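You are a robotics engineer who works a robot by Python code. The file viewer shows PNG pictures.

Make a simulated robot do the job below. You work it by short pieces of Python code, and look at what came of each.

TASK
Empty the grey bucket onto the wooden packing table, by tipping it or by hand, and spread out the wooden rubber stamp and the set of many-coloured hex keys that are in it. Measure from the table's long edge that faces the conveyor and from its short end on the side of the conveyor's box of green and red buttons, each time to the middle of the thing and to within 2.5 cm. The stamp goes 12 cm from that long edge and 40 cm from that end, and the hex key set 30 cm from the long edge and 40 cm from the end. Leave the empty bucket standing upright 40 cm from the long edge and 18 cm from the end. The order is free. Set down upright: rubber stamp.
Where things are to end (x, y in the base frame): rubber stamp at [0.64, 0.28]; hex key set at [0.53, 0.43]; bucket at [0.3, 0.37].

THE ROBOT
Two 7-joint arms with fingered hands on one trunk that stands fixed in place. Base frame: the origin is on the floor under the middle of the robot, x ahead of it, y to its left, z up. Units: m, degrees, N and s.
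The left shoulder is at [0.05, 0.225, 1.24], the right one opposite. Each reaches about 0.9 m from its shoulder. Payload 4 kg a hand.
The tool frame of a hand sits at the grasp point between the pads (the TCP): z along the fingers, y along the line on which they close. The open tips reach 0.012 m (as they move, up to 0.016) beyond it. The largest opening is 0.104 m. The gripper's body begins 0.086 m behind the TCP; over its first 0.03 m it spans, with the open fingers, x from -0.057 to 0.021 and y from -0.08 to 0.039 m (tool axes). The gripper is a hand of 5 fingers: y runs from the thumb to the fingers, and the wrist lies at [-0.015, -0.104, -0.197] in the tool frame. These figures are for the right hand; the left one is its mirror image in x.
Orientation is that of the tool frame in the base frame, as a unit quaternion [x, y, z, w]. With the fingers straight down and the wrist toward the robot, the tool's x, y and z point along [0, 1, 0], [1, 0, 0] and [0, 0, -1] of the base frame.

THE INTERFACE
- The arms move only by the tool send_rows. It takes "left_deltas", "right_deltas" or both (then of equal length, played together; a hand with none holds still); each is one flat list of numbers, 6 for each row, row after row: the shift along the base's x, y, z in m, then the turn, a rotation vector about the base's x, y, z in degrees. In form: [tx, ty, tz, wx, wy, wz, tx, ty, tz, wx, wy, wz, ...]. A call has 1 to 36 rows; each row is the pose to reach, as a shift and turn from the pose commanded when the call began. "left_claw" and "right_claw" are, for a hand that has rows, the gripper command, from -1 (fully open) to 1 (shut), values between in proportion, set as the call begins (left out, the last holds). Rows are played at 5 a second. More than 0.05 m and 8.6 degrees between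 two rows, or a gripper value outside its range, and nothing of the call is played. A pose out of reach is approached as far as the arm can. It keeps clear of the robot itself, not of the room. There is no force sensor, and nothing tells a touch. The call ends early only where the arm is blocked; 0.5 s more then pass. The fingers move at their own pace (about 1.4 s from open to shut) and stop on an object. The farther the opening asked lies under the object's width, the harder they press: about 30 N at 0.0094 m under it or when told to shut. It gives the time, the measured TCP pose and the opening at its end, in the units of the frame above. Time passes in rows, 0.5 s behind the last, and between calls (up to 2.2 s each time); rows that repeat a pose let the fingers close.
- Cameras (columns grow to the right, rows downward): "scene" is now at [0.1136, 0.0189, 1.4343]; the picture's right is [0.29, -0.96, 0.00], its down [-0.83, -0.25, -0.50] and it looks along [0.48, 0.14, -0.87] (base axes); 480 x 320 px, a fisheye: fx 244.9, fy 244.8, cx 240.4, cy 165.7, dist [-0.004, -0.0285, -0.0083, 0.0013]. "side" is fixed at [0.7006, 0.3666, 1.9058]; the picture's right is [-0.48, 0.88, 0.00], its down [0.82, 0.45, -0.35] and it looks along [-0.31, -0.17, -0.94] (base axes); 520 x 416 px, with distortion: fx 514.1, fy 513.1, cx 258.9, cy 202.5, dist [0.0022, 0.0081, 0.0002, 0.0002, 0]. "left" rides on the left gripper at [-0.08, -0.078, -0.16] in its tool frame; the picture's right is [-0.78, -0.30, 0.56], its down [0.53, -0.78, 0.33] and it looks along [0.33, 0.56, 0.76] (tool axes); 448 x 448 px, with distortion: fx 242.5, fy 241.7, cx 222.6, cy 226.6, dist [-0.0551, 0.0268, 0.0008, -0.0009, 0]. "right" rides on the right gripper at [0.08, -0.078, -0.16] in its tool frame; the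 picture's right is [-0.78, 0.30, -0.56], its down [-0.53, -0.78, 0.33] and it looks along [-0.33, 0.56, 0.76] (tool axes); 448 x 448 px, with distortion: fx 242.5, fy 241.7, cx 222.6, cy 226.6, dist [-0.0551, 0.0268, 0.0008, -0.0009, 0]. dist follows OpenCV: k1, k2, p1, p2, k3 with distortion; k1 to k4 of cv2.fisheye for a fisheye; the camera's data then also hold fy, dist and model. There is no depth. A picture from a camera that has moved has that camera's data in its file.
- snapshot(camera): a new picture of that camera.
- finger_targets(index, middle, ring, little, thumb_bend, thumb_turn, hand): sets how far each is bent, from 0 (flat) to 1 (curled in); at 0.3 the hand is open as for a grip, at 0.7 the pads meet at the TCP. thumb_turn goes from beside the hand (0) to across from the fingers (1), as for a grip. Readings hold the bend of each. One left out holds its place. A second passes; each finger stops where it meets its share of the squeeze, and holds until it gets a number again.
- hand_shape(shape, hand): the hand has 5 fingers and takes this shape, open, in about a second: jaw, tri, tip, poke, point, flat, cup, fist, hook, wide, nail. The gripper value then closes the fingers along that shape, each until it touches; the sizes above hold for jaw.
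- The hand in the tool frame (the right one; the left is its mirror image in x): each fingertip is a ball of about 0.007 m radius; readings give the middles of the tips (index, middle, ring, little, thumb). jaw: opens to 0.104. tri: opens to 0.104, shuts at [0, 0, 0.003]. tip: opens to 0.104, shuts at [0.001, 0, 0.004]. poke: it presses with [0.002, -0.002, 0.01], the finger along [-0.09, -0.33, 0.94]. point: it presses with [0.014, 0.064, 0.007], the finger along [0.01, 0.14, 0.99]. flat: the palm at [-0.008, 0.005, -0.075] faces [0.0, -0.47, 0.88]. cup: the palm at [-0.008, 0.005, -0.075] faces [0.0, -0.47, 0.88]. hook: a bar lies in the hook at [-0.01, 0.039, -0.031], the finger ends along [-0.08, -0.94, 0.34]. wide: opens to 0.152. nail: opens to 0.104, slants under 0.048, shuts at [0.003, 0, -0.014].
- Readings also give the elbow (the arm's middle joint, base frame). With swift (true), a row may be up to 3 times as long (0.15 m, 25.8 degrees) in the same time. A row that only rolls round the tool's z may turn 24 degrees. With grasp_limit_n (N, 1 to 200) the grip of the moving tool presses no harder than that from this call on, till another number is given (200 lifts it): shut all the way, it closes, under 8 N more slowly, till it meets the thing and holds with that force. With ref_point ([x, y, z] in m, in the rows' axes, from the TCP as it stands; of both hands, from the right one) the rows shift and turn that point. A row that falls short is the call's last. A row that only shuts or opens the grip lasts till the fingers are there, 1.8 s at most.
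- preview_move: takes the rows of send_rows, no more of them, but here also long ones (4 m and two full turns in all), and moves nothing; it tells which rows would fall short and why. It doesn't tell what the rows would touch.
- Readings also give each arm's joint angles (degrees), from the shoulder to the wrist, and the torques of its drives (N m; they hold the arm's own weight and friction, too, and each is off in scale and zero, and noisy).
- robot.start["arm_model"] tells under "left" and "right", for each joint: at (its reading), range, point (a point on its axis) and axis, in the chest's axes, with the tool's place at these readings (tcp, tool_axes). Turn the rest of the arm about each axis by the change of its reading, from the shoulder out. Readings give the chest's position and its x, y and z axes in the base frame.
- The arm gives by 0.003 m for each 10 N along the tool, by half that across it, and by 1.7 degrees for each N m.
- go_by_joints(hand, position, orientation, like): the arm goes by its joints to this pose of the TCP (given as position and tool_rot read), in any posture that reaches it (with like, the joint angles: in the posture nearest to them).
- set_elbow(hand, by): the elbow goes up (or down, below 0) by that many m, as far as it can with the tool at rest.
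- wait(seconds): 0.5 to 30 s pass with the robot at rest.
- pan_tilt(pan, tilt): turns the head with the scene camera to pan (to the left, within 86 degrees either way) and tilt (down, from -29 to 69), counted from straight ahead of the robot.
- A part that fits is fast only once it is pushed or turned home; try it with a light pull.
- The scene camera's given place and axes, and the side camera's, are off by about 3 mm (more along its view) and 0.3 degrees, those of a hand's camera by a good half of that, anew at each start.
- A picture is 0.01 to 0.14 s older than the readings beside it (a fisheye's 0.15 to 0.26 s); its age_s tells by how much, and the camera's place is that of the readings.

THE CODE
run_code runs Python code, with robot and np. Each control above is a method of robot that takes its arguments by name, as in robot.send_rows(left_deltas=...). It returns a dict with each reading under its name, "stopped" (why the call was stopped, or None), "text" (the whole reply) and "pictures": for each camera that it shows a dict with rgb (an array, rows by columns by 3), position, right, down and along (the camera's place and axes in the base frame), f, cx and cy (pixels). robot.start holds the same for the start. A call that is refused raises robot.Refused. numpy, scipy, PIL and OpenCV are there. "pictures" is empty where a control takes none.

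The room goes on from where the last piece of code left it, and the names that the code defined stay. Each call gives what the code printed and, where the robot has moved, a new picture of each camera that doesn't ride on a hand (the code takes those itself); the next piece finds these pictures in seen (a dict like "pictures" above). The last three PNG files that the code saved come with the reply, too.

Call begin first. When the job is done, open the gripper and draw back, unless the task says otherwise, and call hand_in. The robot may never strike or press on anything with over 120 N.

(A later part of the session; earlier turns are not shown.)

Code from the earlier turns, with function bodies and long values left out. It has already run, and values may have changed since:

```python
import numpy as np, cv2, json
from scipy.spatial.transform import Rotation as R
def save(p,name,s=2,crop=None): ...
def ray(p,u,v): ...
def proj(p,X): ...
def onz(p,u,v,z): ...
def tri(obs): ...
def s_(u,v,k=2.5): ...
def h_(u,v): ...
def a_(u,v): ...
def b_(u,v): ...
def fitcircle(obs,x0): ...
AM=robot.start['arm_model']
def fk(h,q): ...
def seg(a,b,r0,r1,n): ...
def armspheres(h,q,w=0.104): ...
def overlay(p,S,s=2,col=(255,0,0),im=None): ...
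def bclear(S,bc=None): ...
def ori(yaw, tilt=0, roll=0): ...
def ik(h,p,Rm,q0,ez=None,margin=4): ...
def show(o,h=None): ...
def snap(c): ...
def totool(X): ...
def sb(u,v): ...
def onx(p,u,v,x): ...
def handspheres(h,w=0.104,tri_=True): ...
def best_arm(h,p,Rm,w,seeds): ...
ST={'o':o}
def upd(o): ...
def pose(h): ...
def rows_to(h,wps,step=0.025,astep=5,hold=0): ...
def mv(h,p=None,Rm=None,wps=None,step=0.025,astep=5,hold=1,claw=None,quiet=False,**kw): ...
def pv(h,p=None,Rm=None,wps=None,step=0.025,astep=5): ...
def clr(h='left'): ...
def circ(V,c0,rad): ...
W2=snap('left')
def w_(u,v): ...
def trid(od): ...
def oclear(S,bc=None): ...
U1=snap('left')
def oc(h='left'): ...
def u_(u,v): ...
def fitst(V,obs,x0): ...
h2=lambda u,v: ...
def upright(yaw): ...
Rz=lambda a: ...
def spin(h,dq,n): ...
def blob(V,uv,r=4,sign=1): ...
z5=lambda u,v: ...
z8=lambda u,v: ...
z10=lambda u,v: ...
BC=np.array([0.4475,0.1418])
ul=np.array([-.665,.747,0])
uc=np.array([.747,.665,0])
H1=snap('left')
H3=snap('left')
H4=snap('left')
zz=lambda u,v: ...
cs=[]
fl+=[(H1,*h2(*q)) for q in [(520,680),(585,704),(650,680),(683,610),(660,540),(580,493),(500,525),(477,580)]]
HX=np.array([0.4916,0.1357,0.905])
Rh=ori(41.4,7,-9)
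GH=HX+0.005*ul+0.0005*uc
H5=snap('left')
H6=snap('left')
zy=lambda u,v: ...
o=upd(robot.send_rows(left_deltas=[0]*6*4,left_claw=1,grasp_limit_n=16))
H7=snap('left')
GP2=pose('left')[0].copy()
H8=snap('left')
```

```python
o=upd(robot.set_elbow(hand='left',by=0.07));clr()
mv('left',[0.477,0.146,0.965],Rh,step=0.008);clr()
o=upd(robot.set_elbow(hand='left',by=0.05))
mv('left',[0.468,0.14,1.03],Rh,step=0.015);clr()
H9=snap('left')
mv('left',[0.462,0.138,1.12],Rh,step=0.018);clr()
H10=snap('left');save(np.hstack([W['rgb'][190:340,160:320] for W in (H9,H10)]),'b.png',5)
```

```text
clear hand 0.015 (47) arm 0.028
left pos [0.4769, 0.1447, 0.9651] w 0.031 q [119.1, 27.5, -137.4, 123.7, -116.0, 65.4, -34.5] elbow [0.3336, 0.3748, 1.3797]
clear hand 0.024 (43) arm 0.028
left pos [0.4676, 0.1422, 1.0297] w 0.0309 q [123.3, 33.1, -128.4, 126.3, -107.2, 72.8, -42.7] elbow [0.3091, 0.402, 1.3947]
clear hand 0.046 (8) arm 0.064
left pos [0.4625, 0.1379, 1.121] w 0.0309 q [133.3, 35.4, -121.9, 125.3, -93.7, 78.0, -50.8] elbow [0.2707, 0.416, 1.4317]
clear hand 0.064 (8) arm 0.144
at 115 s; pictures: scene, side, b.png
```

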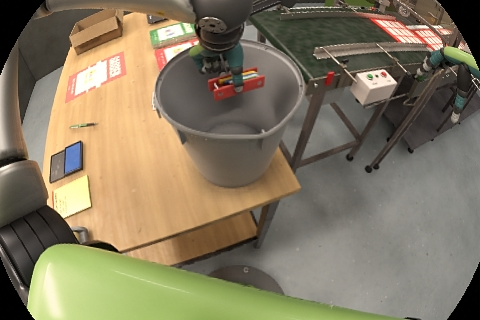

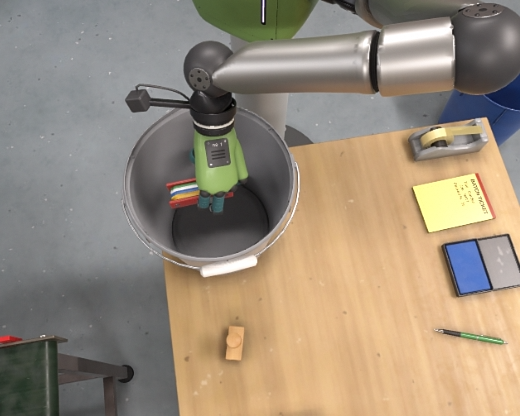

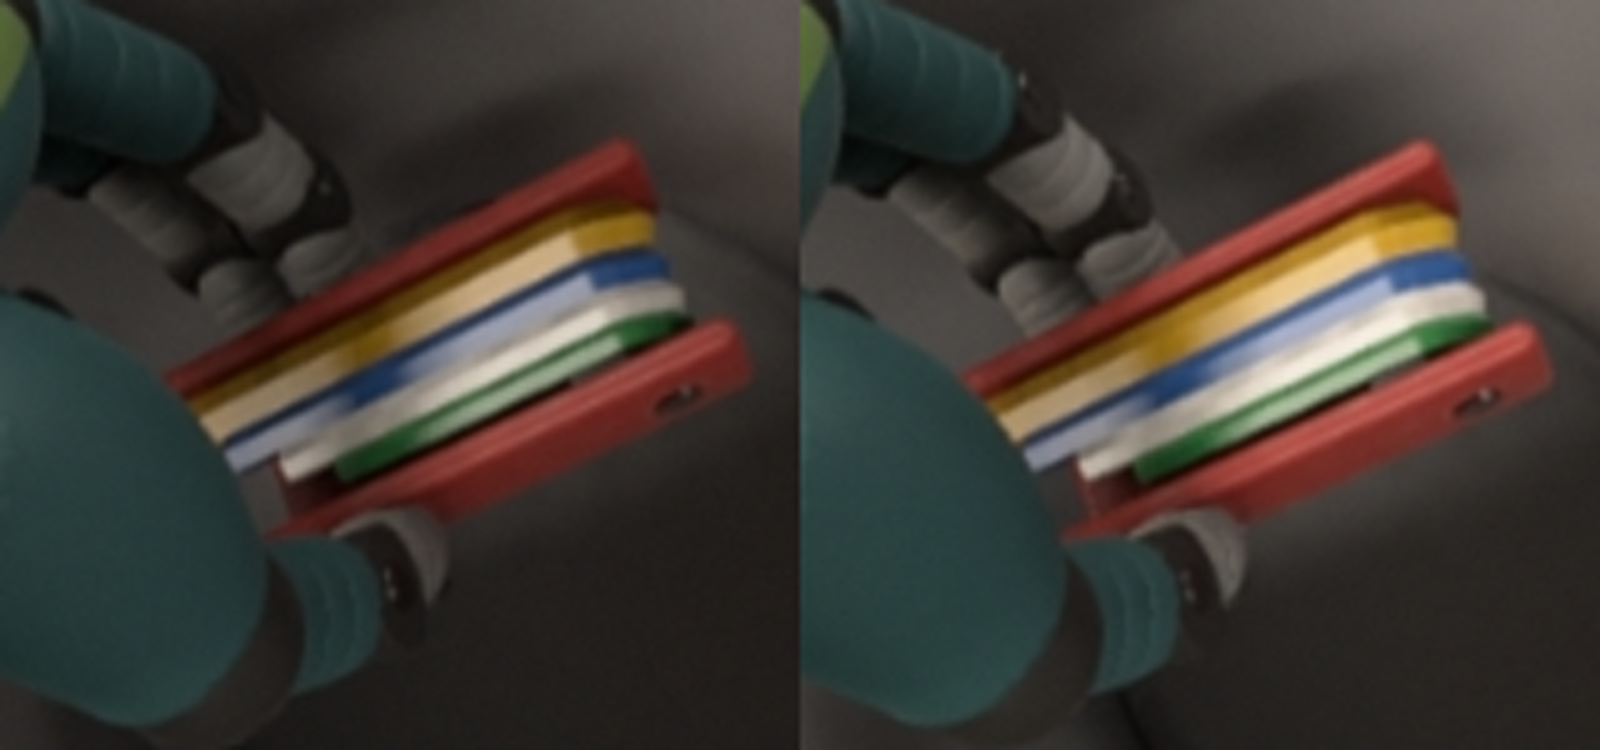

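```python
Rp=Rz(-36)@Rh
offh=Rz(-36)@(np.r_[HX[:2],0]-np.r_[GP2[:2],0]);TH=np.array([0.531,0.429])-offh[:2];print(TH)
wp=[([0.462,0.14,1.20],Rh),([*TH,1.20],Rp)]
r_=pv('left',wps=wp+[([*TH,0.9],Rp)],step=0.03)
mv('left',wps=wp,step=0.02)
mv('left',[*TH,0.96],Rp,step=0.02);oc()
mv('left',[*TH,0.915],Rp,step=0.01);oc();print(ST['o']['left_joint torques'])
J=snap('left');save(J,'a.png',2)
```

```text
[0.5303 0.4347]
every row is in reach
left fingertips at the last pose, as now bent (base frame): [[0.552, 0.426, 0.894], [0.549, 0.444, 0.892], [0.529, 0.469, 0.961], [0.527, 0.481, 0.964], [0.505, 0.431, 0.9]]
left pos [0.5309, 0.4338, 1.1994] w 0.0309 q [136.6, 73.4, -119.9, 94.1, -82.3, 73.5, -152.1] elbow [0.1384, 0.5545, 1.3188]
left pos [0.5285, 0.4342, 0.9595] w 0.0309 q [106.9, 77.7, -122.5, 99.3, -98.2, 43.4, -145.6] elbow [0.1408, 0.5628, 1.2551]
outside clear hand 0.072 arm 0.153
left pos [0.5308, 0.4349, 0.9145] w 0.0309 q [101.0, 75.2, -123.7, 96.3, -99.4, 37.0, -144.6] elbow [0.1547, 0.5602, 1.249]
outside clear hand 0.080 arm 0.155
[9.46, -2.06, 10.22, -0.44, -0.19, -1.0, 0.08]
at 124 s; pictures: scene, side, a.png
```

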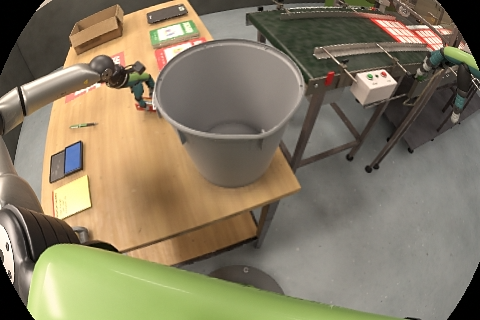

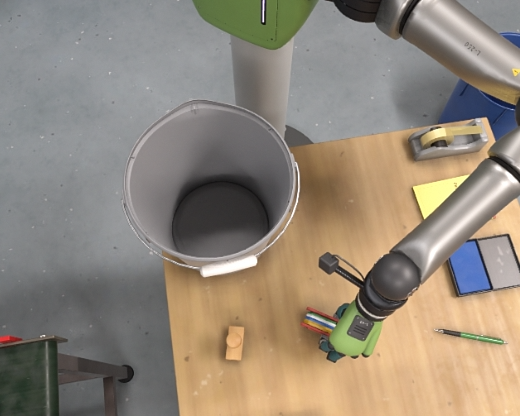

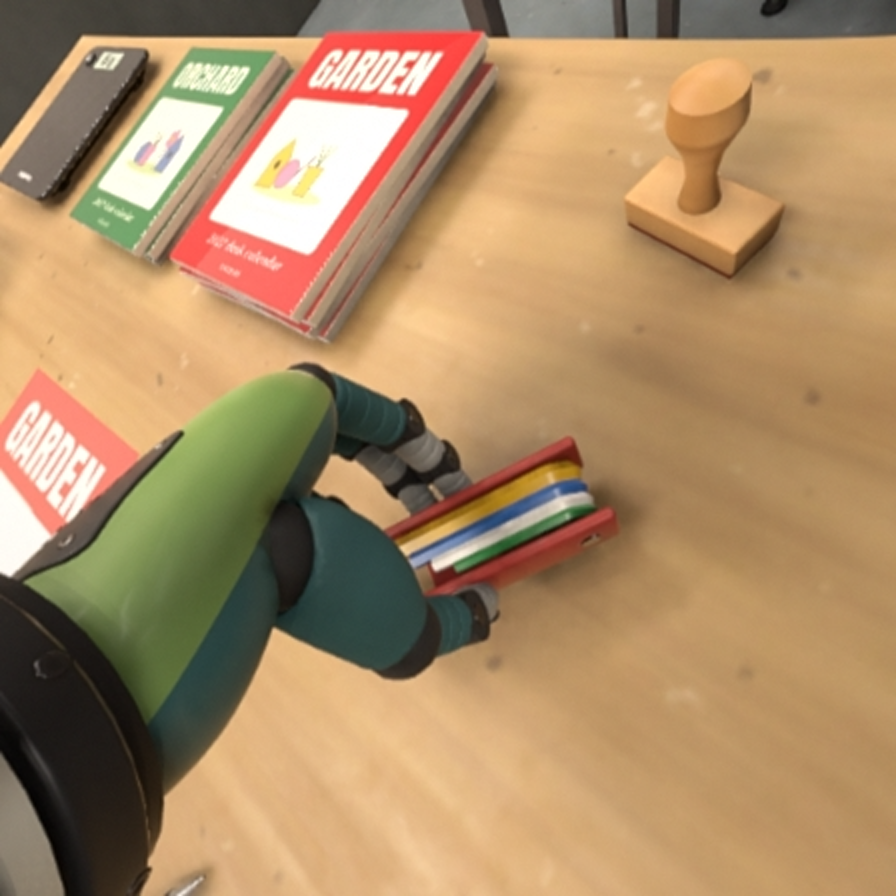

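```python
def dn(h,dz,n=2,**kw):
    o=upd(robot.send_rows(**{h+'_deltas':[0,0,dz,0,0,0]*n},**kw));print(o[h+'_position'],o[h+'_gripper_width'],o[h+'_joint torques'],o['stopped']);return o
ims=[]
for dz in (-0.008,-0.003,-0.003,-0.002):
    dn('left',dz);ims.append(snap('left'))
save(np.hstack([W['rgb'][200:320,210:330] for W in ims]),'a.png',3.8)
```

```text
[0.5299, 0.4351, 0.9078] 0.0309 [9.3, -2.59, 10.18, -0.87, -0.19, -0.99, 0.08] None
[0.5302, 0.435, 0.9045] 0.0309 [9.47, -2.44, 10.11, -0.75, -0.17, -0.98, 0.07] None
[0.5311, 0.4345, 0.9015] 0.0309 [9.2, -2.31, 9.89, -0.75, -0.06, -0.94, 0.0] None
[0.5289, 0.4346, 0.9017] 0.031 [8.32, -1.94, 8.72, -0.53, -0.25, -0.66, 0.01] None
at 126 s; pictures: scene, side, a.png
```

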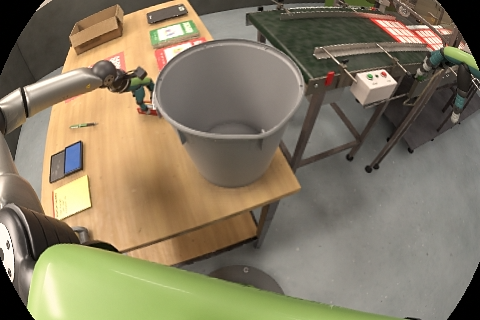

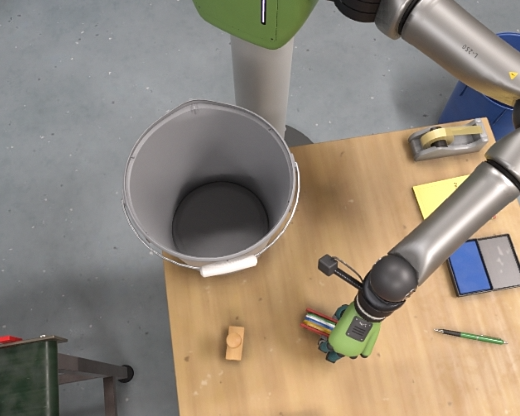

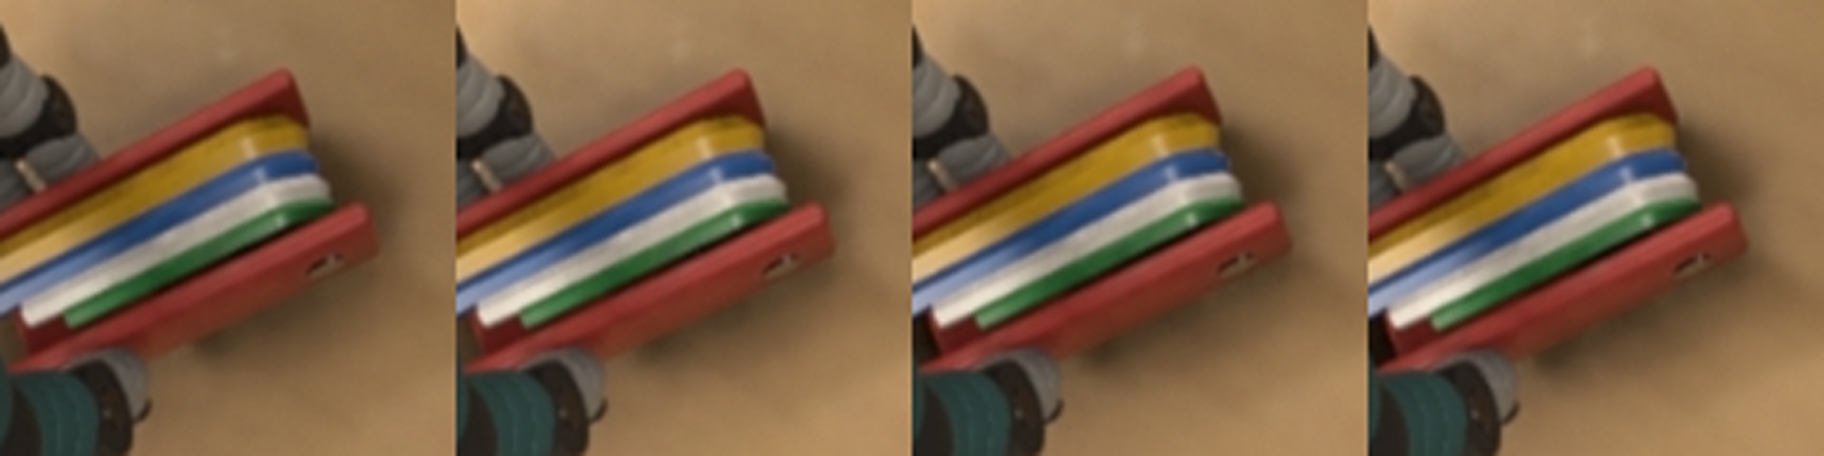

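```python
o=upd(robot.send_rows(left_deltas=[0,0,0.001,0,0,0]*3,left_claw=-0.1));show(o,'left')
p,_=pose('left')
mv('left',p+[0,0,0.06],Rp,step=0.012)
J2=snap('left')
mv('left',[0.45,0.50,1.15],Rp,step=0.025);oc()
J3=snap('side');save(J3,'a.png',2.5);save(J2,'b.png',2)
```

```text
left pos [0.5303, 0.4356, 0.9011] w 0.0499 q [99.0, 74.3, -124.0, 95.4, -100.2, 34.8, -143.8] elbow [0.1618, 0.5569, 1.2449]
left pos [0.5311, 0.4354, 0.9613] w 0.0569 q [104.5, 78.0, -119.5, 99.0, -98.0, 43.9, -146.4] elbow [0.1404, 0.5667, 1.253]
left pos [0.4484, 0.4983, 1.1489] w 0.0569 q [118.8, 92.5, -98.8, 102.5, -87.7, 78.7, -160.4] elbow [0.0556, 0.5745, 1.2396]
outside clear hand 0.208 arm 0.301
at 131 s; pictures: scene, side, a.png, b.png
```

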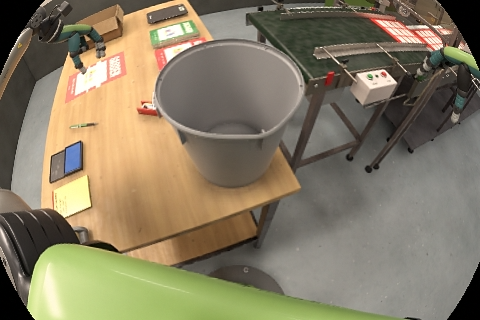

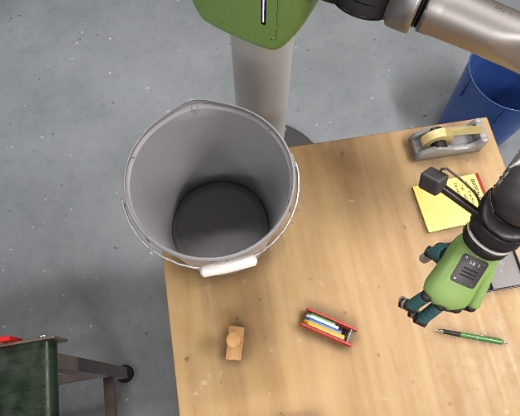

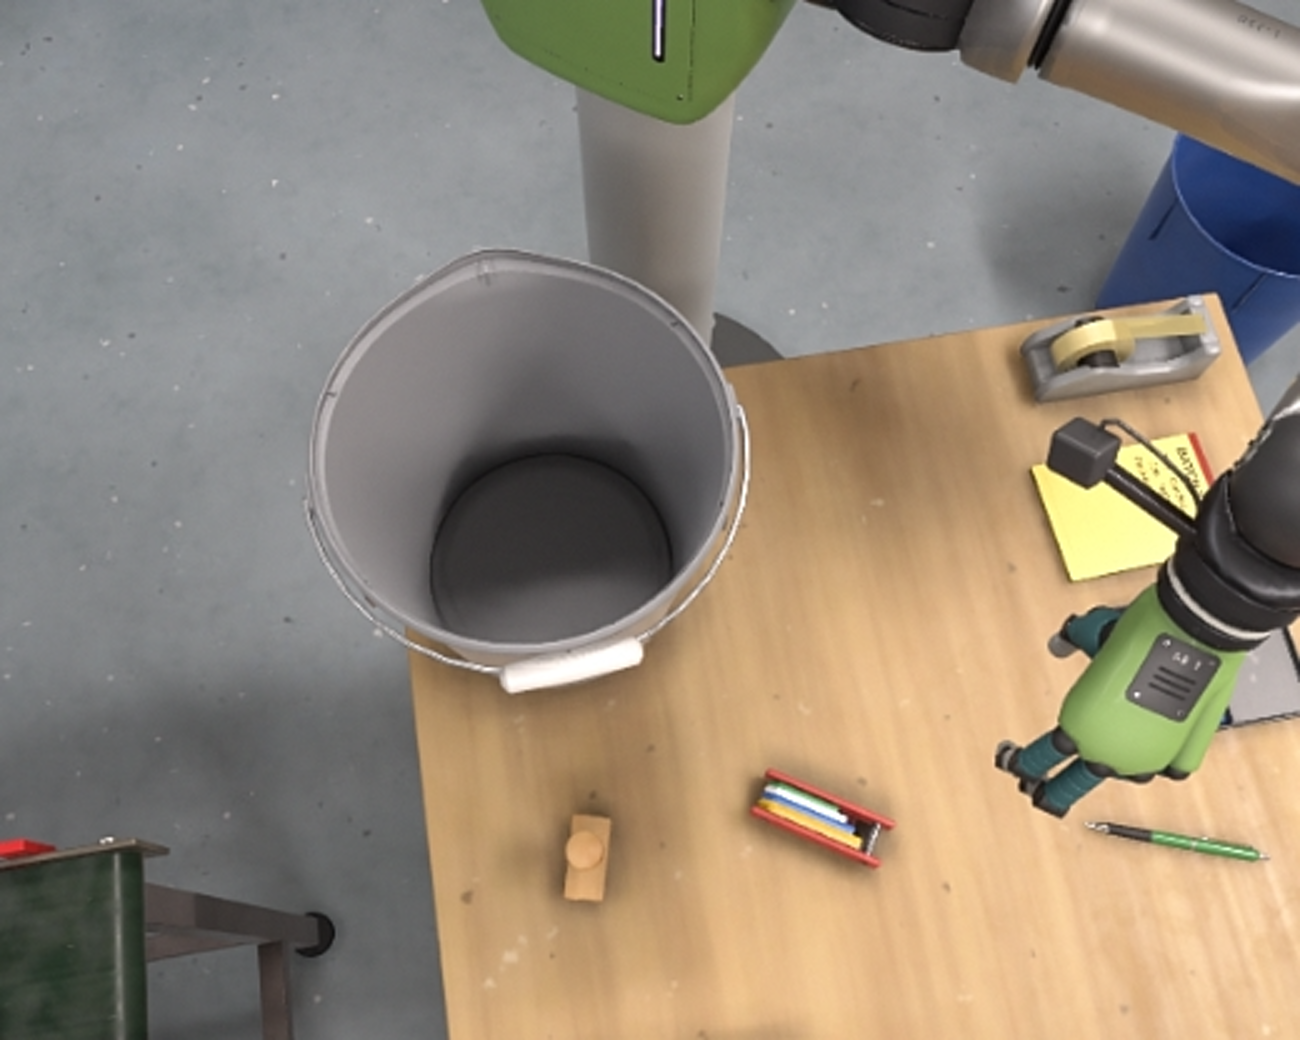

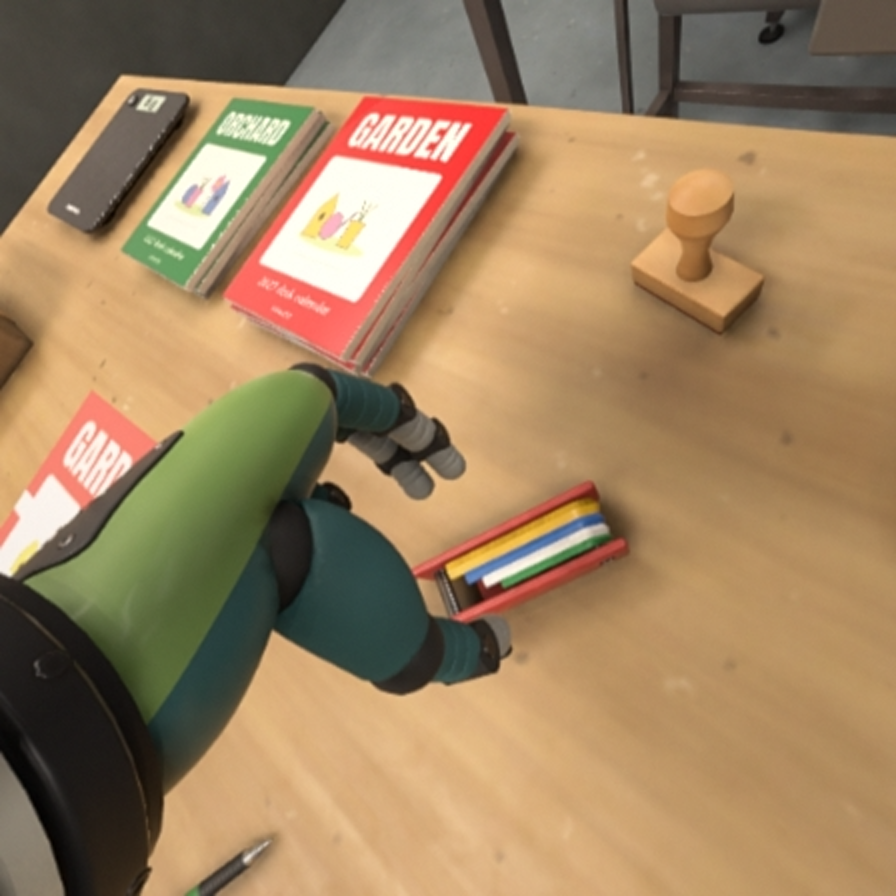

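```python
print('hex',np.mean([onz(J3,*s_(*q),0.909) for q in [(768,772),(894,824),(879,865),(752,811)]],0))
TB=np.array([0.298,0.371])
def fullarm(h,q,w=0.03):
    p,Rm,pts,_=fk(h,q);return np.vstack([armspheres(h,q,w)[-14:],seg(pts[3],pts[1],0.062,0.065,7)])
def rimpose(bc,az,inward,z=1.127,tilt=0,roll=0,r=0.129):
    u=np.array([np.cos(np.radians(az)),np.sin(np.radians(az))])
    return np.r_[bc+r*u,z],ori(az+180 if inward else az,tilt,roll)
def margin(h,q):
    rg=np.array(AM[h]['range']);return np.minimum(q-rg[:,0],rg[:,1]-q).min()
rng=np.random.default_rng(0)
import time;t0=time.time()
for h,az in (('left',131),('right',-49)):
  for inward in (True,False):
    for rot in (0,-25):
      best=[]
      for sd in ([100,60,-110,110,-70,70,-100],[100,60,-110,110,-70,70,100],[60,60,-60,110,80,-70,0],[60,70,-40,120,-80,80,0]):
        q=np.array(sd,float);ms=[];qs_=[];cl=[]
        for s_i in (0,.5,1):
            bc=BC+(TB-BC)*s_i;p,Rm=rimpose(bc,az+rot*s_i,inward,1.135)
            q,e=ik(h,p,Rm,q,1.3,margin=1);ms.append(margin(h,q) if e<0.1 else -e);qs_.append(np.round(q));cl.append(oclear(fullarm(h,q),bc).min())
        best.append((round(min(ms),1),round(min(cl),3),qs_[0],qs_[-1]))
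      best.sort(key=lambda x:-x[0]);print(h,'inward' if inward else 'outward',rot,best[0])
print(time.time()-t0)
```

```text
hex [0.53   0.4251 0.909 ]
left inward 0 (np.float64(1.0), np.float64(0.115), array([ 163.,   82., -146.,  136.,  106.,  -59.,    2.]), array([ 76., 133., -68., 123., 136., -75., -60.]))
left inward -25 (np.float64(1.0), np.float64(0.115), array([ 163.,   82., -146.,  136.,  106.,  -59.,    2.]), array([ 68., 116., -62., 108., 138., -88., -79.]))
left outward 0 (np.float64(-11.7), np.float64(0.102), array([ 124.,   42., -114.,  117.,  -55.,  114.,   20.]), array([ 153.,   65., -146.,  142.,  -66.,  114.,   15.]))
left outward -25 (np.float64(-11.6), np.float64(0.092), array([ 124.,   42., -114.,  117.,  -55.,  114.,   20.]), array([ 150.,   74., -146.,  127.,  -95.,  114.,  -32.]))
right inward 0 (np.float64(7.7), np.float64(0.174), array([100.,  11., -91.,  62., -45.,  88., 102.]), array([100., -15., -87.,  62., -52.,  73., 124.]))
right inward -25 (np.float64(18.6), np.float64(0.174), array([100.,  11., -91.,  62., 135., -88., -78.]), array([100.,  -4., -84.,  91., 107., -59., -11.]))
right outward 0 (np.float64(-7.3), np.float64(0.149), array([ 104.,    1.,  -91.,   84., -105.,  114.,  -55.]), array([112., -22., -90.,  78., -90., 109., -36.]))
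right outward -25 (np.float64(-7.5), np.float64(0.149), array([ 104.,    1.,  -91.,   84., -105.,  114.,  -55.]), array([113., -22., -90.,  79., -72., 114.,  -7.]))
6.413900852203369
at 131 s; pictures: none, as the robot has not moved
```

```python
for h,az,sds in (('left',138,[[60,80,-40,130,100,-70,0],[60,80,-40,130,-80,70,150],[60,80,-40,130,-80,70,-150]]),('right',-55,[[90,11,-70,62,120,-88,-78]])):
  for tilt in (-5,5):
   for rot in (-15,-35):
    for ez in (1.18,1.25):
      best=[]
      for sd in sds:
        q=np.array(sd,float);ms=[];qs_=[];cl=[]
        for s_i in (0,.33,.66,1):
            bc=BC+(TB-BC)*s_i;p,Rm=rimpose(bc,az+rot*s_i,True,1.135,tilt)
            q,e=ik(h,p,Rm,q,ez,margin=1);ms.append(margin(h,q) if e<0.1 else -e);qs_.append(np.round(q));cl.append(oclear(fullarm(h,q),bc).min())
        best.append((float(round(min(ms),1)),float(round(min(cl),3)),qs_[0],qs_[-1],fk(h,q)[2][3].round(2)))
      best.sort(key=lambda x:-x[0]);print(h,tilt,rot,ez,*best[0])
```

```text
left -5 -15 1.18 1.0 0.111 [ 27.  77.  -1. 143.  93. -74.  16.] [-65.  56.  94. 116. 126. -96. -53.] [-0.11  0.53  1.17]
left -5 -15 1.25 1.1 0.115 [110.  89. -90. 143.  96. -61.  15.] [ 89. 126. -75. 116. 135. -84. -64.] [-0.14  0.52  1.25]
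left -5 -35 1.18 1.0 0.098 [ 27.  77.  -1. 143.  93. -74.  16.] [ -57.   69.   83.  104.  128. -106.  -68.] [-0.04  0.56  1.18]
left -5 -35 1.25 1.1 0.111 [110.  89. -90. 143.  96. -61.  15.] [ 88. 112. -75. 104. 136. -95. -77.] [-0.06  0.56  1.25]
left 5 -15 1.18 1.0 0.109 [ 53.  71. -25. 139.  93. -88.  21.] [ -65.   60.   96.  119.  120. -100.  -48.] [-0.09  0.54  1.18]
left 5 -15 1.25 5.0 0.115 [ 92.  80. -69. 139.  98. -75.  19.] [ 89. 123. -71. 119. 127. -88. -56.] [-0.12  0.53  1.25]
left 5 -35 1.18 5.0 0.094 [ 53.  71. -25. 139.  93. -88.  21.] [ -53.   71.   82.  108.  120. -108.  -64.] [-0.02  0.56  1.18]
left 5 -35 1.25 5.0 0.11 [ 92.  80. -69. 139.  98. -75.  19.] [ 88. 110. -71. 108. 128. -97. -72.] [-0.05  0.56  1.25]
right -5 -15 1.18 13.6 0.155 [  78.    9.  -53.   69.  105. -101.  -62.] [ 79.  -8. -65.  90.  89. -76. -16.] [ 0.39 -0.16  1.18]
right -5 -15 1.25 19.1 0.173 [ 91.  15. -77.  69. 125. -88. -68.] [ 91.  -4. -77.  90. 103. -62. -18.] [ 0.4  -0.18  1.25]
right -5 -35 1.18 13.6 0.155 [  78.    9.  -53.   69.  105. -101.  -62.] [ 79.  -6. -67. 106.  72. -76.  18.] [ 0.39 -0.17  1.18]
right -5 -35 1.25 20.5 0.173 [ 91.  15. -77.  69. 125. -88. -68.] [ 91.  -2. -77. 106.  80. -63.  21.] [ 0.4  -0.19  1.25]
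right 5 -15 1.18 7.7 0.143 [  78.    6.  -50.   71.   94. -107.  -59.] [ 78. -15. -61.  85.  83. -89. -15.] [ 0.38 -0.12  1.18]
right 5 -15 1.25 13.0 0.169 [ 91.  13. -73.  71. 114. -92. -63.] [ 91. -10. -74.  85.  98. -75. -15.] [ 0.39 -0.14  1.25]
right 5 -35 1.18 7.9 0.143 [  78.    6.  -50.   71.   94. -107.  -59.] [ 78. -13. -64.  99.  73. -89.  15.] [ 0.38 -0.13  1.18]
right 5 -35 1.25 14.3 0.169 [ 91.  13. -73.  71. 114. -92. -63.] [ 91.  -9. -74.  99.  83. -75.  18.] [ 0.39 -0.15  1.25]
at 131 s; pictures: none, as the robot has not moved
```

```python
for az,rot in ((100,-10),(110,-20),(120,-30)):
  for tilt in (0,8):
    q=np.array([60,70,-40,130,100,-70,0.]);out=[]
    for s_i in (0,.33,.66,1):
        bc=BC+(TB-BC)*s_i;p,Rm=rimpose(bc,az+rot*s_i,True,1.135,tilt)
        q,e=ik('left',p,Rm,q,1.22,margin=1);out.append((np.round(q),round(e,2)))
    q=np.array([90,11,-70,62,120,-88,-78.]);o2=[]
    for s_i in (0,1):
        bc=BC+(TB-BC)*s_i;p,Rm=rimpose(bc,az-180+rot*s_i,True,1.135,tilt)
        q,e=ik('right',p,Rm,q,1.25,margin=1);o2.append((np.round(q),round(e,2)))
    print(az,tilt,out[0],out[1],out[3],'R',o2)
qa,e=ik('left',np.array([0.45,0.50,1.24]),ori(10,-10,-5),np.array(ST['o']['left_joint angles']),1.25);print(qa,e)
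PB=np.array([0.42,0.42,1.22]);RB=ori(-70,0)
qb,e=ik('left',PB,RB,np.array([60,70,-40,130,100,-70,0.]),1.24);print(qb,e)
for s_i in np.linspace(0,1,9):
    q=qa+(qb-qa)*s_i;p,Rm,pts,_=fk('left',q);SS=armspheres('left',q,0.06);print(p,round(oclear(SS).min(),3),round(SS[:,2].min(),3))
```

```text
100 0 (array([ 75.,  73., -56., 113., 117., -81., -39.]), np.float64(0.0)) (array([ 49.,  83., -29., 112., 123., -88., -52.]), np.float64(0.0)) (array([ 112.,  102.,  -92.,   99.,  128., -107.,  -79.]), np.float64(0.0)) R [(array([ 91.,  29., -76.,  97., 112., -73., -32.]), np.float64(0.0)), (array([ 91.,  -6., -75., 103.,  82., -69.,  19.]), np.float64(0.0))]
100 8 (array([ 78.,  68., -57., 113., 111., -88., -33.]), np.float64(0.0)) (array([ 62.,  80., -40., 114., 117., -93., -46.]), np.float64(0.0)) (array([ 114.,  101.,  -92.,  104.,  121., -108.,  -76.]), np.float64(0.0)) R [(array([ 91.,  24., -74.,  95., 106., -81., -28.]), np.float64(0.0)), (array([ 91., -11., -73.,  97.,  84., -79.,  17.]), np.float64(0.0))]
110 0 (array([ 70.,  77., -50., 121., 113., -76., -26.]), np.float64(0.0)) (array([ 163.,   91., -146.,  117.,  125.,  -81.,  -48.]), np.float64(0.0)) (array([ 112.,  102.,  -92.,   99.,  128., -107.,  -79.]), np.float64(0.0)) R [(array([ 91.,  24., -76.,  87., 117., -79., -46.]), np.float64(0.0)), (array([ 91.,  -6., -75., 103.,  82., -69.,  19.]), np.float64(0.0))]
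110 8 (array([ 75.,  72., -53., 120., 108., -85., -20.]), np.float64(0.0)) (array([ 48.,  83., -26., 118., 116., -90., -39.]), np.float64(0.0)) (array([ 114.,  101.,  -92.,  104.,  121., -108.,  -76.]), np.float64(0.0)) R [(array([ 91.,  20., -74.,  86., 109., -85., -42.]), np.float64(0.0)), (array([ 91., -11., -73.,  97.,  84., -79.,  17.]), np.float64(0.0))]
120 0 (array([ 62.,  80., -42., 128., 108., -73., -12.]), np.float64(0.0)) (array([ 146.,   95., -126.,  122.,  121.,  -81.,  -39.]), np.float64(0.0)) (array([ 112.,  102.,  -92.,   99.,  128., -107.,  -79.]), np.float64(0.0)) R [(array([ 91.,  18., -75.,  76., 119., -86., -59.]), np.float64(0.0)), (array([ 91.,  -6., -75., 103.,  82., -69.,  19.]), np.float64(0.0))]
120 8 (array([ 73.,  74., -50., 127., 104., -83.,  -7.]), np.float64(0.0)) (array([ 23.,  85.,   0., 122., 115., -87., -32.]), np.float64(0.0)) (array([ -65.,   79.,   87.,  104.,  121., -108.,  -76.]), np.float64(0.0)) R [(array([ 91.,  15., -73.,  76., 111., -91., -55.]), np.float64(0.0)), (array([ 91., -11., -73.,  97.,  84., -79.,  17.]), np.float64(0.0))]
[  90.5307   95.9809  -59.2661  110.3677  -94.7143   74.6972 -153.4316] 5.790898003108108e-07
[ 79.2812  80.6309 -46.9876  94.4463 121.317  -98.5966 -45.4517] 2.3891686093004276e-06
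[0.45 0.5  1.24] 0.225 1.232
[0.4814 0.3865 1.3224] 0.189 1.251
[0.4864 0.3533 1.4499] 0.284 1.251
[0.4976 0.4166 1.5495] 0.331 1.25
[0.5302 0.525  1.5587] 0.331 1.249
[0.5677 0.5981 1.4707] 0.329 1.248
[0.5737 0.5855 1.3398] 0.293 1.246
[0.5219 0.5038 1.2418] 0.204 1.23
[0.42 0.42 1.22] 0.121 1.217
at 131 s; pictures: none, as the robot has not moved
```

```python
o=upd(robot.hand_shape(shape='jaw',hand='left'))
mv('left',[0.45,0.50,1.24],ori(10,-10,-5),claw=0.0)
qa=np.array(ST['o']['left_joint angles'])
def gj(h,q):
    p,Rm,_,_=fk(h,q)
    o=upd(robot.go_by_joints(hand=h,position=[float(x) for x in p],orientation=[float(x) for x in R.from_matrix(Rm).as_quat()],like=[float(x) for x in q]));show(o,h)
try:
    for s_i in (0.3,0.7,1.0): gj('left',qa+(qb-qa)*s_i)
except robot.Refused as e: print('refused',e)
K1=snap('left');save(K1,'a.png',2)
```

```text
left pos [0.4505, 0.5004, 1.2408] w 0.051 q [122.8, 95.0, -88.9, 110.1, -96.6, 78.0, -154.2] elbow [0.0418, 0.577, 1.2343]
left pos [0.4811, 0.3618, 1.503] w 0.0518 q [118.3, 90.6, -84.8, 105.3, -31.0, 25.0, -121.7] elbow [0.0617, 0.5729, 1.2457]
left pos [0.5783, 0.5977, 1.4083] w 0.0518 q [8.9, 123.5, -7.6, 99.1, 43.3, -15.2, -30.5] elbow [0.0399, 0.5178, 1.4333]
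left pos [0.4204, 0.4196, 1.2197] w 0.0518 q [76.8, 80.2, -43.9, 94.6, 120.7, -99.1, -45.0] elbow [0.1236, 0.5672, 1.2371]
at 143 s; pictures: scene, side, a.png
```

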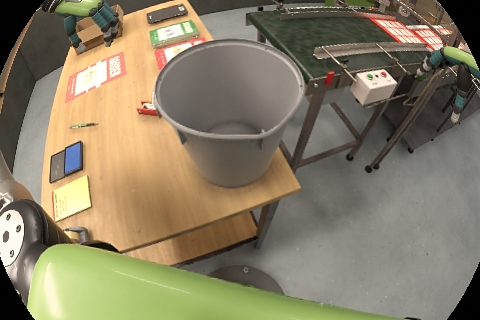

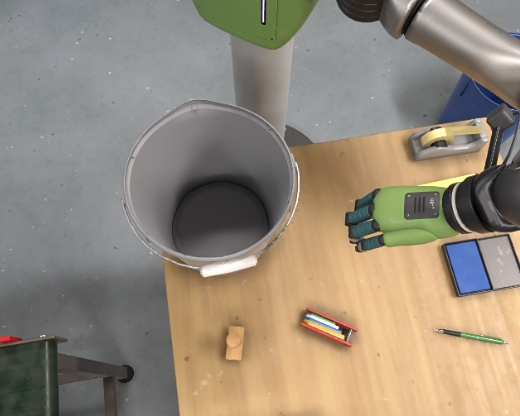

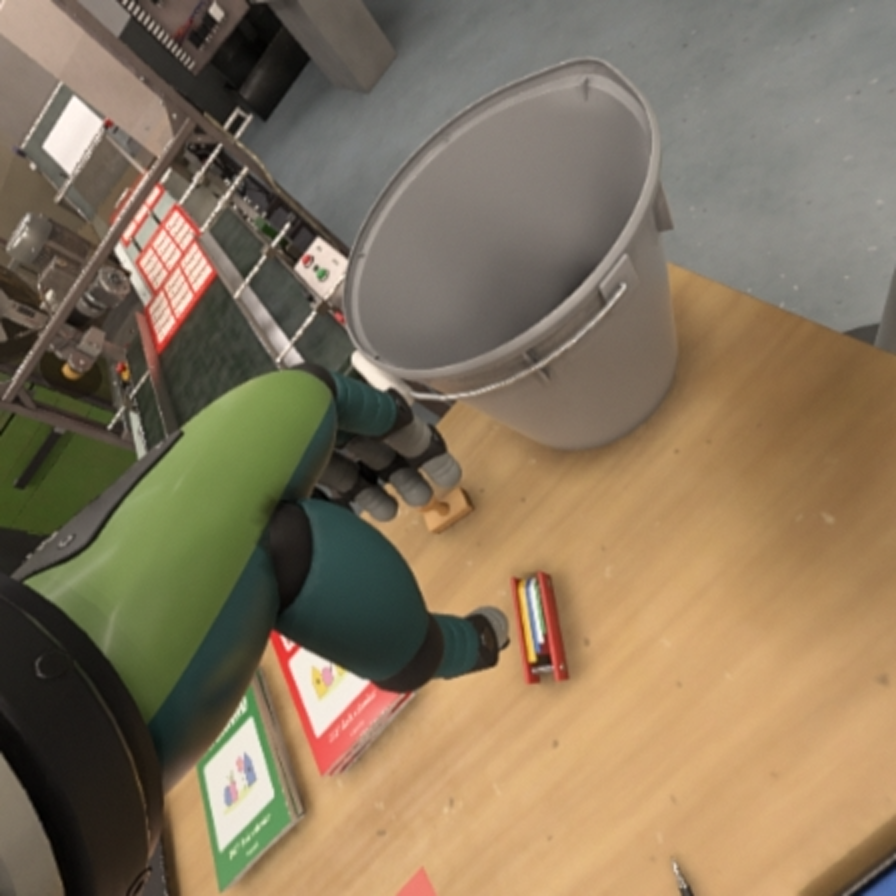

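```python
BC=np.array([0.4472,0.1412])
AZ=116
pl,Rl=rimpose(BC,AZ,True,1.19,0,0,r=0.133);pr,Rr=rimpose(BC,AZ-180,True,1.19,0,0,r=0.133)
r_=pv('left',pl,Rl)
mv('left',pl,Rl)
wp=[([0.50,-0.12,1.21],ori(80,0)),(pr,Rr)]
r_=pv('right',wps=wp,astep=6)
if 'every row' in r_['text']: mv('right',wps=wp,astep=6,claw=0.0)
K2=snap('left');K3=snap('right');save(K2,'a.png',2);save(K3,'b.png',2)
```

```text
every row is in reach
left fingertips at the last pose, as now bent (base frame): [[0.397, 0.229, 1.186], [0.413, 0.236, 1.186], [0.429, 0.243, 1.19], [0.442, 0.248, 1.202], [0.374, 0.292, 1.187]]
left pos [0.3877, 0.2605, 1.1908] w 0.0518 q [77.4, 77.0, -47.3, 121.8, 114.9, -81.3, -15.1] elbow [0.1475, 0.5629, 1.2312]
every row is in reach
right fingertips at the last pose, as now bent (base frame): [[0.475, 0.07, 1.186], [0.489, 0.079, 1.185], [0.505, 0.086, 1.189], [0.519, 0.091, 1.208], [0.531, -0.032, 1.187]]
right pos [0.505, 0.0203, 1.1886] w 0.0514 q [84.3, 13.7, -54.1, 76.7, 106.4, -99.2, -47.6] elbow [0.3907, -0.2901, 1.2168]
at 149 s; pictures: scene, side, a.png, b.png
```

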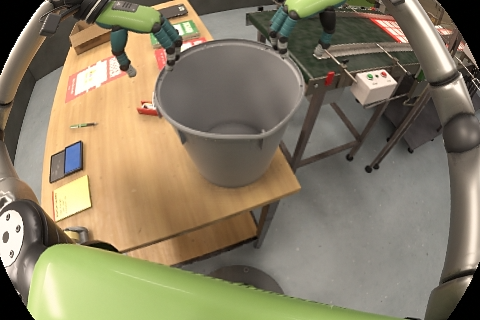

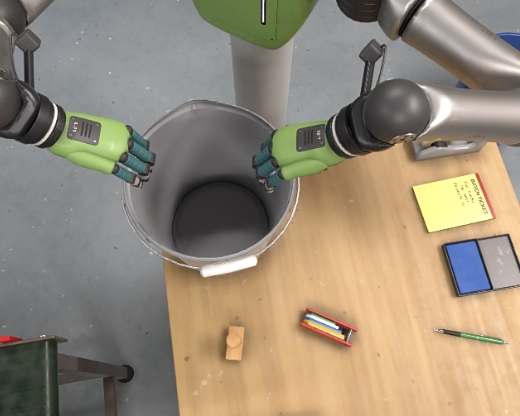

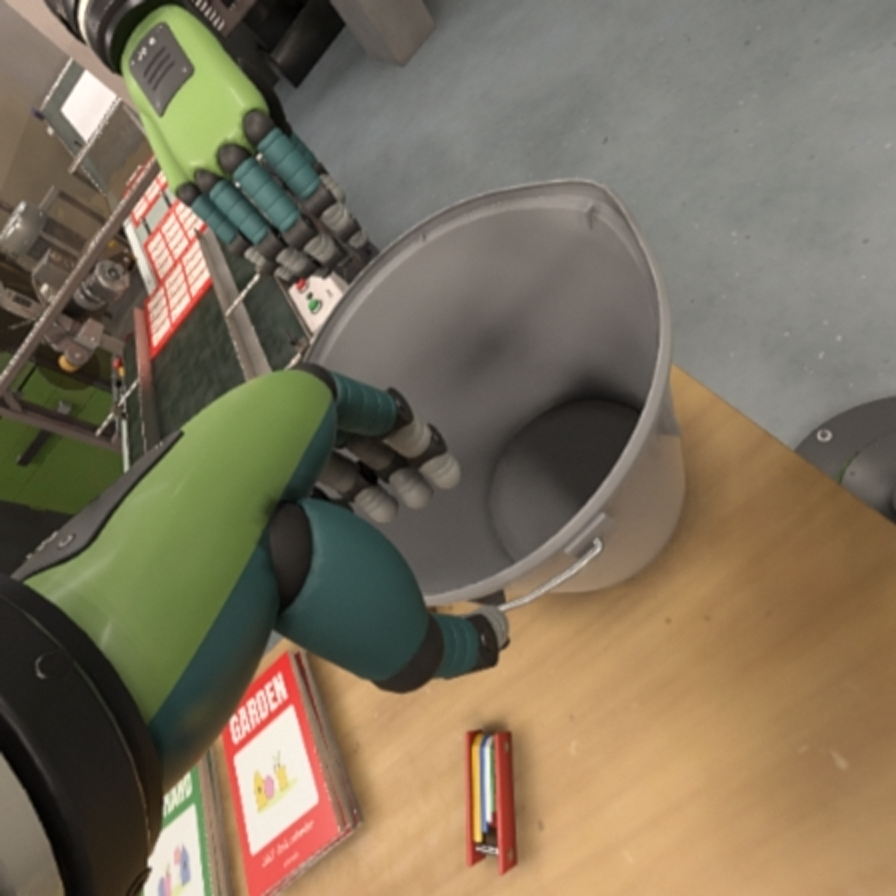

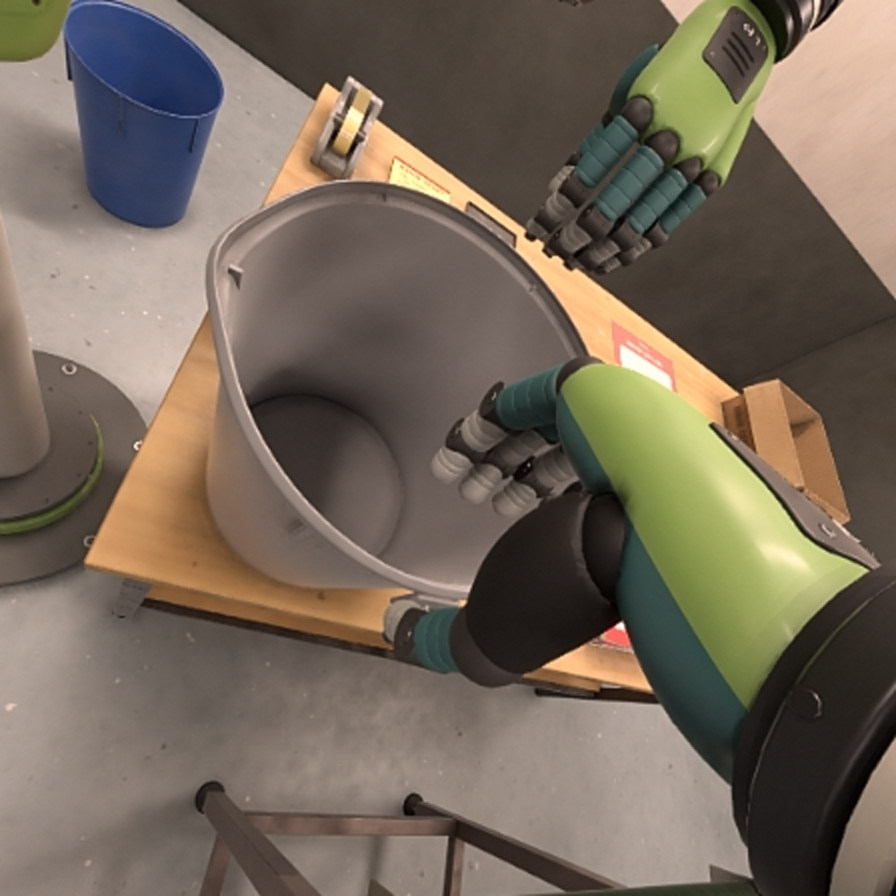

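```python
def pol(X): d=X[:2]-BC;return 'r %.4f az %.1f z %.4f'%(np.linalg.norm(d),np.degrees(np.arctan2(d[1],d[0])),X[2])
X,e=tri([(K1,*h2(624,287)),(K2,*h2(598,543))]);print('pivot',pol(X),e)
X,e=tri([(K1,*h2(531,356)),(K2,*h2(499,590))]);print('rib top',pol(X),e)
for uv in [(580,335),(540,365),(490,388)]:
    for z in (1.11,1.12): print(uv,pol(onz(K1,*h2(*uv),z)))
rim=[(K2,*h2(*q)) for q in [(305,352),(345,293),(400,235),(672,350),(660,410),(620,487),(560,553),(500,588),(440,604)]]
rim+=[(K3,*h2(*q)) for q in [(340,180),(420,190),(490,230),(550,290),(585,345),(222,380),(255,455),(310,525),(380,576),(440,596)]]
rim+=[(K1,*h2(*q)) for q in [(345,300),(365,225),(420,145),(375,365),(440,378),(530,346),(610,275),(655,190)]]
print(fitcircle(rim,[.45,.14,1.14,.137]))
def both(fl,fr,n,hold=1,preview=False,**kw):
    a={}
    for h,f in (('left',fl),('right',fr)):
        p0,R0_=f(0);rows=[]
        for i in range(1,n+1):
            s_=i/n;s_=s_*s_*(3-2*s_) if n>3 else s_
            p,Rm=f(s_);rows.append(list(p-p0)+list(np.degrees(R.from_matrix(Rm@R0_.T).as_rotvec())))
        rows+=[rows[-1]]*hold;a[h+'_deltas']=[float(x) for x in np.ravel(rows)]
    if preview: print(robot.preview_move(**a)['text']);return
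    o=upd(robot.send_rows(**a,**kw));show(o);return o
ROT=-22
def carry(az,s0,s1,dz=0): return lambda s_:rimpose(BC+(TB-BC)*(s0+(s1-s0)*s_),az+ROT*(s0+(s1-s0)*s_),True,1.19+dz*s_,0,0,r=0.133)
both(carry(AZ,0,1),carry(AZ-180,0,1),30,preview=True)
```

```text
pivot r 0.1457 az 131.3 z 1.1268 [0.0003, 0.0003]
rib top r 0.1319 az 103.6 z 1.1131 [0.006, 0.006]
(580, 335) r 0.1341 az 116.5 z 1.1100
(580, 335) r 0.1420 az 116.1 z 1.1200
(540, 365) r 0.1357 az 102.5 z 1.1100
(540, 365) r 0.1434 az 103.3 z 1.1200
(490, 388) r 0.1375 az 85.6 z 1.1100
(490, 388) r 0.1441 az 87.9 z 1.1200
(array([0.445 , 0.1423, 1.1447, 0.1412]), array([ 0.003 , -0.0016,  0.0016, -0.0013, -0.0004,  0.0001,  0.0011,
        0.0003, -0.0005, -0.0026, -0.0001, -0.0005, -0.    ,  0.0014,
        0.0003, -0.0001,  0.0001,  0.0003, -0.0005, -0.0039, -0.0036,
        0.0044, -0.0011,  0.001 ,  0.0028,  0.0014, -0.0015]))
every row is in reach
left fingertips at the last pose, as now bent (base frame): [[0.285, 0.471, 1.186], [0.301, 0.472, 1.186], [0.319, 0.472, 1.19], [0.333, 0.472, 1.202], [0.286, 0.538, 1.187]]
right fingertips at the last pose, as now bent (base frame): [[0.299, 0.27, 1.185], [0.316, 0.271, 1.185], [0.332, 0.273, 1.189], [0.347, 0.276, 1.201], [0.309, 0.204, 1.186]]
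at 149 s; pictures: scene, side
```

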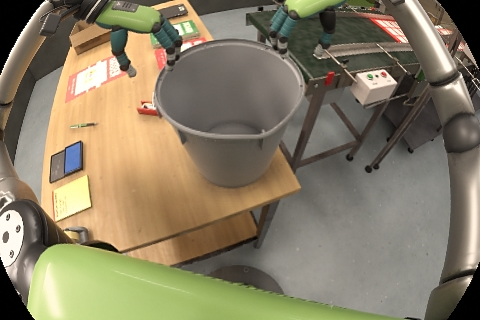

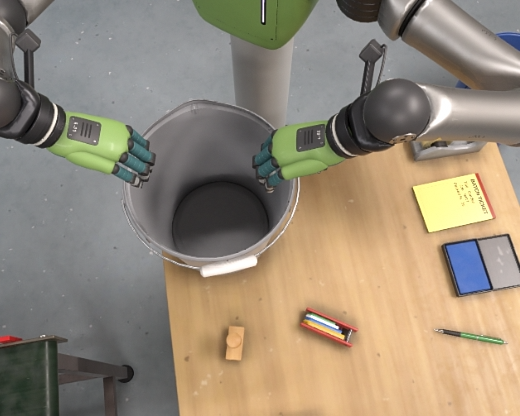

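```python
BC=np.array([0.4462,0.1418])
for az,dy in ((146,0),(146,-8),(150,-8)):
  for tilt in (-3,3,8):
    q=np.array([77,77,-47,122,115,-81,-15.]);out=[]
    for s_i in (0,.15,.33,.66,1):
        bc=BC+(TB-BC)*s_i;p,Rm=rimpose(bc,az-40*s_i,True,1.118+(0.02 if 0<s_i<1 else 0),tilt,r=0.131);Rm=Rz(dy)@Rm
        q,e=ik('left',p,Rm,q,1.24,margin=0.5);out.append((int(round(q[3])),int(round(q[5])),float(round(e,2))))
    print(az,dy,tilt,out,np.round(q))
q=np.array([90,11,-70,62,120,-88,-78.])
for s_i in (0,.5,1):
    bc=BC+(TB-BC)*s_i;p,Rm=rimpose(bc,-64-40*s_i,True,1.118,0,r=0.131)
    q,e=ik('right',p,Rm,q,1.25,margin=1);print(np.round(q),round(e,2),fk('right',q)[2][5],armspheres('right',q)[47])
```

```text
146 0 -3 [(143, -62, 2.33), (143, -66, 0.44), (138, -66, 0.0), (124, -79, 0.0), (107, -93, 0.0)] [ 92. 114. -79. 107. 132. -93. -75.]
146 0 3 [(143, -74, 1.04), (142, -73, 0.0), (138, -73, 0.0), (125, -82, 0.0), (110, -94, 0.0)] [ 92. 113. -77. 110. 127. -94. -72.]
146 0 8 [(143, -80, 0.0), (141, -80, 0.0), (137, -79, 0.0), (126, -86, 0.0), (112, -95, 0.0)] [ 92. 112. -76. 112. 123. -95. -68.]
146 -8 -3 [(143, -60, 1.22), (142, -65, 0.0), (136, -68, 0.0), (121, -83, 0.0), (105, -98, 0.0)] [ 92. 111. -79. 105. 133. -98. -81.]
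146 -8 3 [(143, -72, 0.16), (140, -73, 0.0), (135, -74, 0.0), (123, -86, 0.0), (108, -98, 0.0)] [ 92. 111. -78. 108. 128. -98. -77.]
146 -8 8 [(142, -78, 0.0), (139, -79, 0.0), (135, -80, 0.0), (124, -89, 0.0), (111, -99, 0.0)] [ 93. 110. -76. 111. 124. -99. -75.]
150 -8 -3 [(143, -61, 2.32), (143, -66, 0.48), (139, -67, 0.0), (124, -80, 0.0), (107, -96, 0.0)] [ 92. 114. -79. 107. 133. -96. -78.]
150 -8 3 [(143, -73, 1.11), (143, -73, 0.0), (138, -73, 0.0), (125, -84, 0.0), (110, -96, 0.0)] [ 92. 113. -77. 110. 128. -96. -75.]
150 -8 8 [(143, -80, 0.03), (141, -80, 0.0), (138, -79, 0.0), (126, -87, 0.0), (113, -97, 0.0)] [ 92. 113. -76. 113. 124. -97. -72.]
[ 91.  21. -79.  81. 120. -80. -56.] 0.0 [ 0.5629 -0.0633  1.3152] [ 0.4652 -0.0902  1.2886  0.021 ]
[ 91.  16. -78. 105.  98. -64.  -6.] 0.0 [0.4116 0.0237 1.3152] [0.3106 0.0319 1.2886 0.021 ]
[ 91.  -8. -78. 110.  70. -74.  44.] 0.0 [0.2556 0.1389 1.3153] [0.1634 0.1811 1.2886 0.021 ]
at 149 s; pictures: none, as the robot has not moved
```

```python
ROT=-22
def gp(h,s_,z):
    bc=BC+(TB-BC)*s_
    if h=='left':
        p,Rm=rimpose(bc,145+ROT*s_,True,z,7,0,r=0.132);return p,Rz(-5)@Rm
    return rimpose(bc,-63+ROT*s_,True,z,0,0,r=0.132)
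def leg(s0,z0,s1,z1,n,**kw):
    return both(lambda t:gp('left',s0+(s1-s0)*t,z0+(z1-z0)*t),lambda t:gp('right',s0+(s1-s0)*t,z0+(z1-z0)*t),n,**kw)
mv('left',*gp('left',0,1.18));mv('right',*gp('right',0,1.18))
leg(0,1.18,0,1.122,6,preview=True)
leg(0,1.18,1,1.18,30,preview=True)
for s0,s1 in ((0,.33),(.33,.66),(.66,1)):
    t_=ST['o']['time'];leg(s0,1.18,s1,1.18,10);print('dt',ST['o']['time']-t_,[np.round(pose(h)[0]-gp(h,s1,1.18)[0],4) for h in('left','right')])
```

```text
left pos [0.3395, 0.2185, 1.1794] w 0.0518 q [84.2, 72.5, -48.6, 137.3, 102.3, -88.0, 27.3] elbow [0.1693, 0.5555, 1.2399]
right pos [0.5063, 0.0234, 1.1809] w 0.0514 q [83.5, 13.2, -54.5, 76.2, 105.9, -99.0, -48.9] elbow [0.3918, -0.2857, 1.2127]
every row is in reach
left fingertips at the last pose, as now bent (base frame): [[0.36, 0.193, 1.113], [0.371, 0.206, 1.113], [0.383, 0.218, 1.117], [0.394, 0.227, 1.129], [0.313, 0.24, 1.122]]
right fingertips at the last pose, as now bent (base frame): [[0.486, 0.051, 1.119], [0.501, 0.059, 1.119], [0.515, 0.067, 1.123], [0.527, 0.076, 1.135], [0.522, -0.006, 1.12]]
every row is in reach
left fingertips at the last pose, as now bent (base frame): [[0.237, 0.451, 1.171], [0.252, 0.459, 1.171], [0.267, 0.466, 1.175], [0.281, 0.47, 1.187], [0.211, 0.512, 1.18]]
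right fingertips at the last pose, as now bent (base frame): [[0.301, 0.272, 1.177], [0.318, 0.274, 1.177], [0.334, 0.276, 1.181], [0.348, 0.28, 1.193], [0.313, 0.206, 1.178]]
left pos [0.3, 0.3069, 1.1798] w 0.0518 q [79.5, 96.8, -46.5, 135.3, 117.3, -81.4, -3.0] elbow [0.0276, 0.571, 1.2563]
right pos [0.4423, 0.0938, 1.1811] w 0.0514 q [83.5, 9.9, -57.6, 88.7, 102.0, -89.3, -29.5] elbow [0.3964, -0.2692, 1.2114]
dt 2.4000000000000057 [array([ 0.0004,  0.0007, -0.0002]), array([0.0004, 0.0006, 0.0011])]
left pos [0.2641, 0.3937, 1.1788] w 0.0518 q [83.5, 112.2, -55.3, 127.6, 127.0, -85.2, -32.0] elbow [-0.0654, 0.5555, 1.2635]
right pos [0.377, 0.1636, 1.1804] w 0.0514 q [85.1, 2.8, -61.3, 96.0, 94.4, -82.4, -10.1] elbow [0.4003, -0.2272, 1.2183]
dt 2.4000000000000057 [array([ 0.0014,  0.0002, -0.0012]), array([ 0.0001, -0.0006,  0.0004])]
left pos [0.2278, 0.4825, 1.1794] w 0.0518 q [85.7, 118.9, -61.0, 115.5, 130.2, -95.7, -55.7] elbow [-0.1011, 0.5399, 1.2593]
right pos [0.3093, 0.2402, 1.1799] w 0.0514 q [101.2, -3.8, -76.8, 97.1, 97.3, -64.2, 8.9] elbow [0.3935, -0.1798, 1.3113]
dt 2.5 [array([ 0.0017,  0.0008, -0.0006]), array([-0.0002,  0.0007, -0.0001])]
at 158 s; pictures: scene, side
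```

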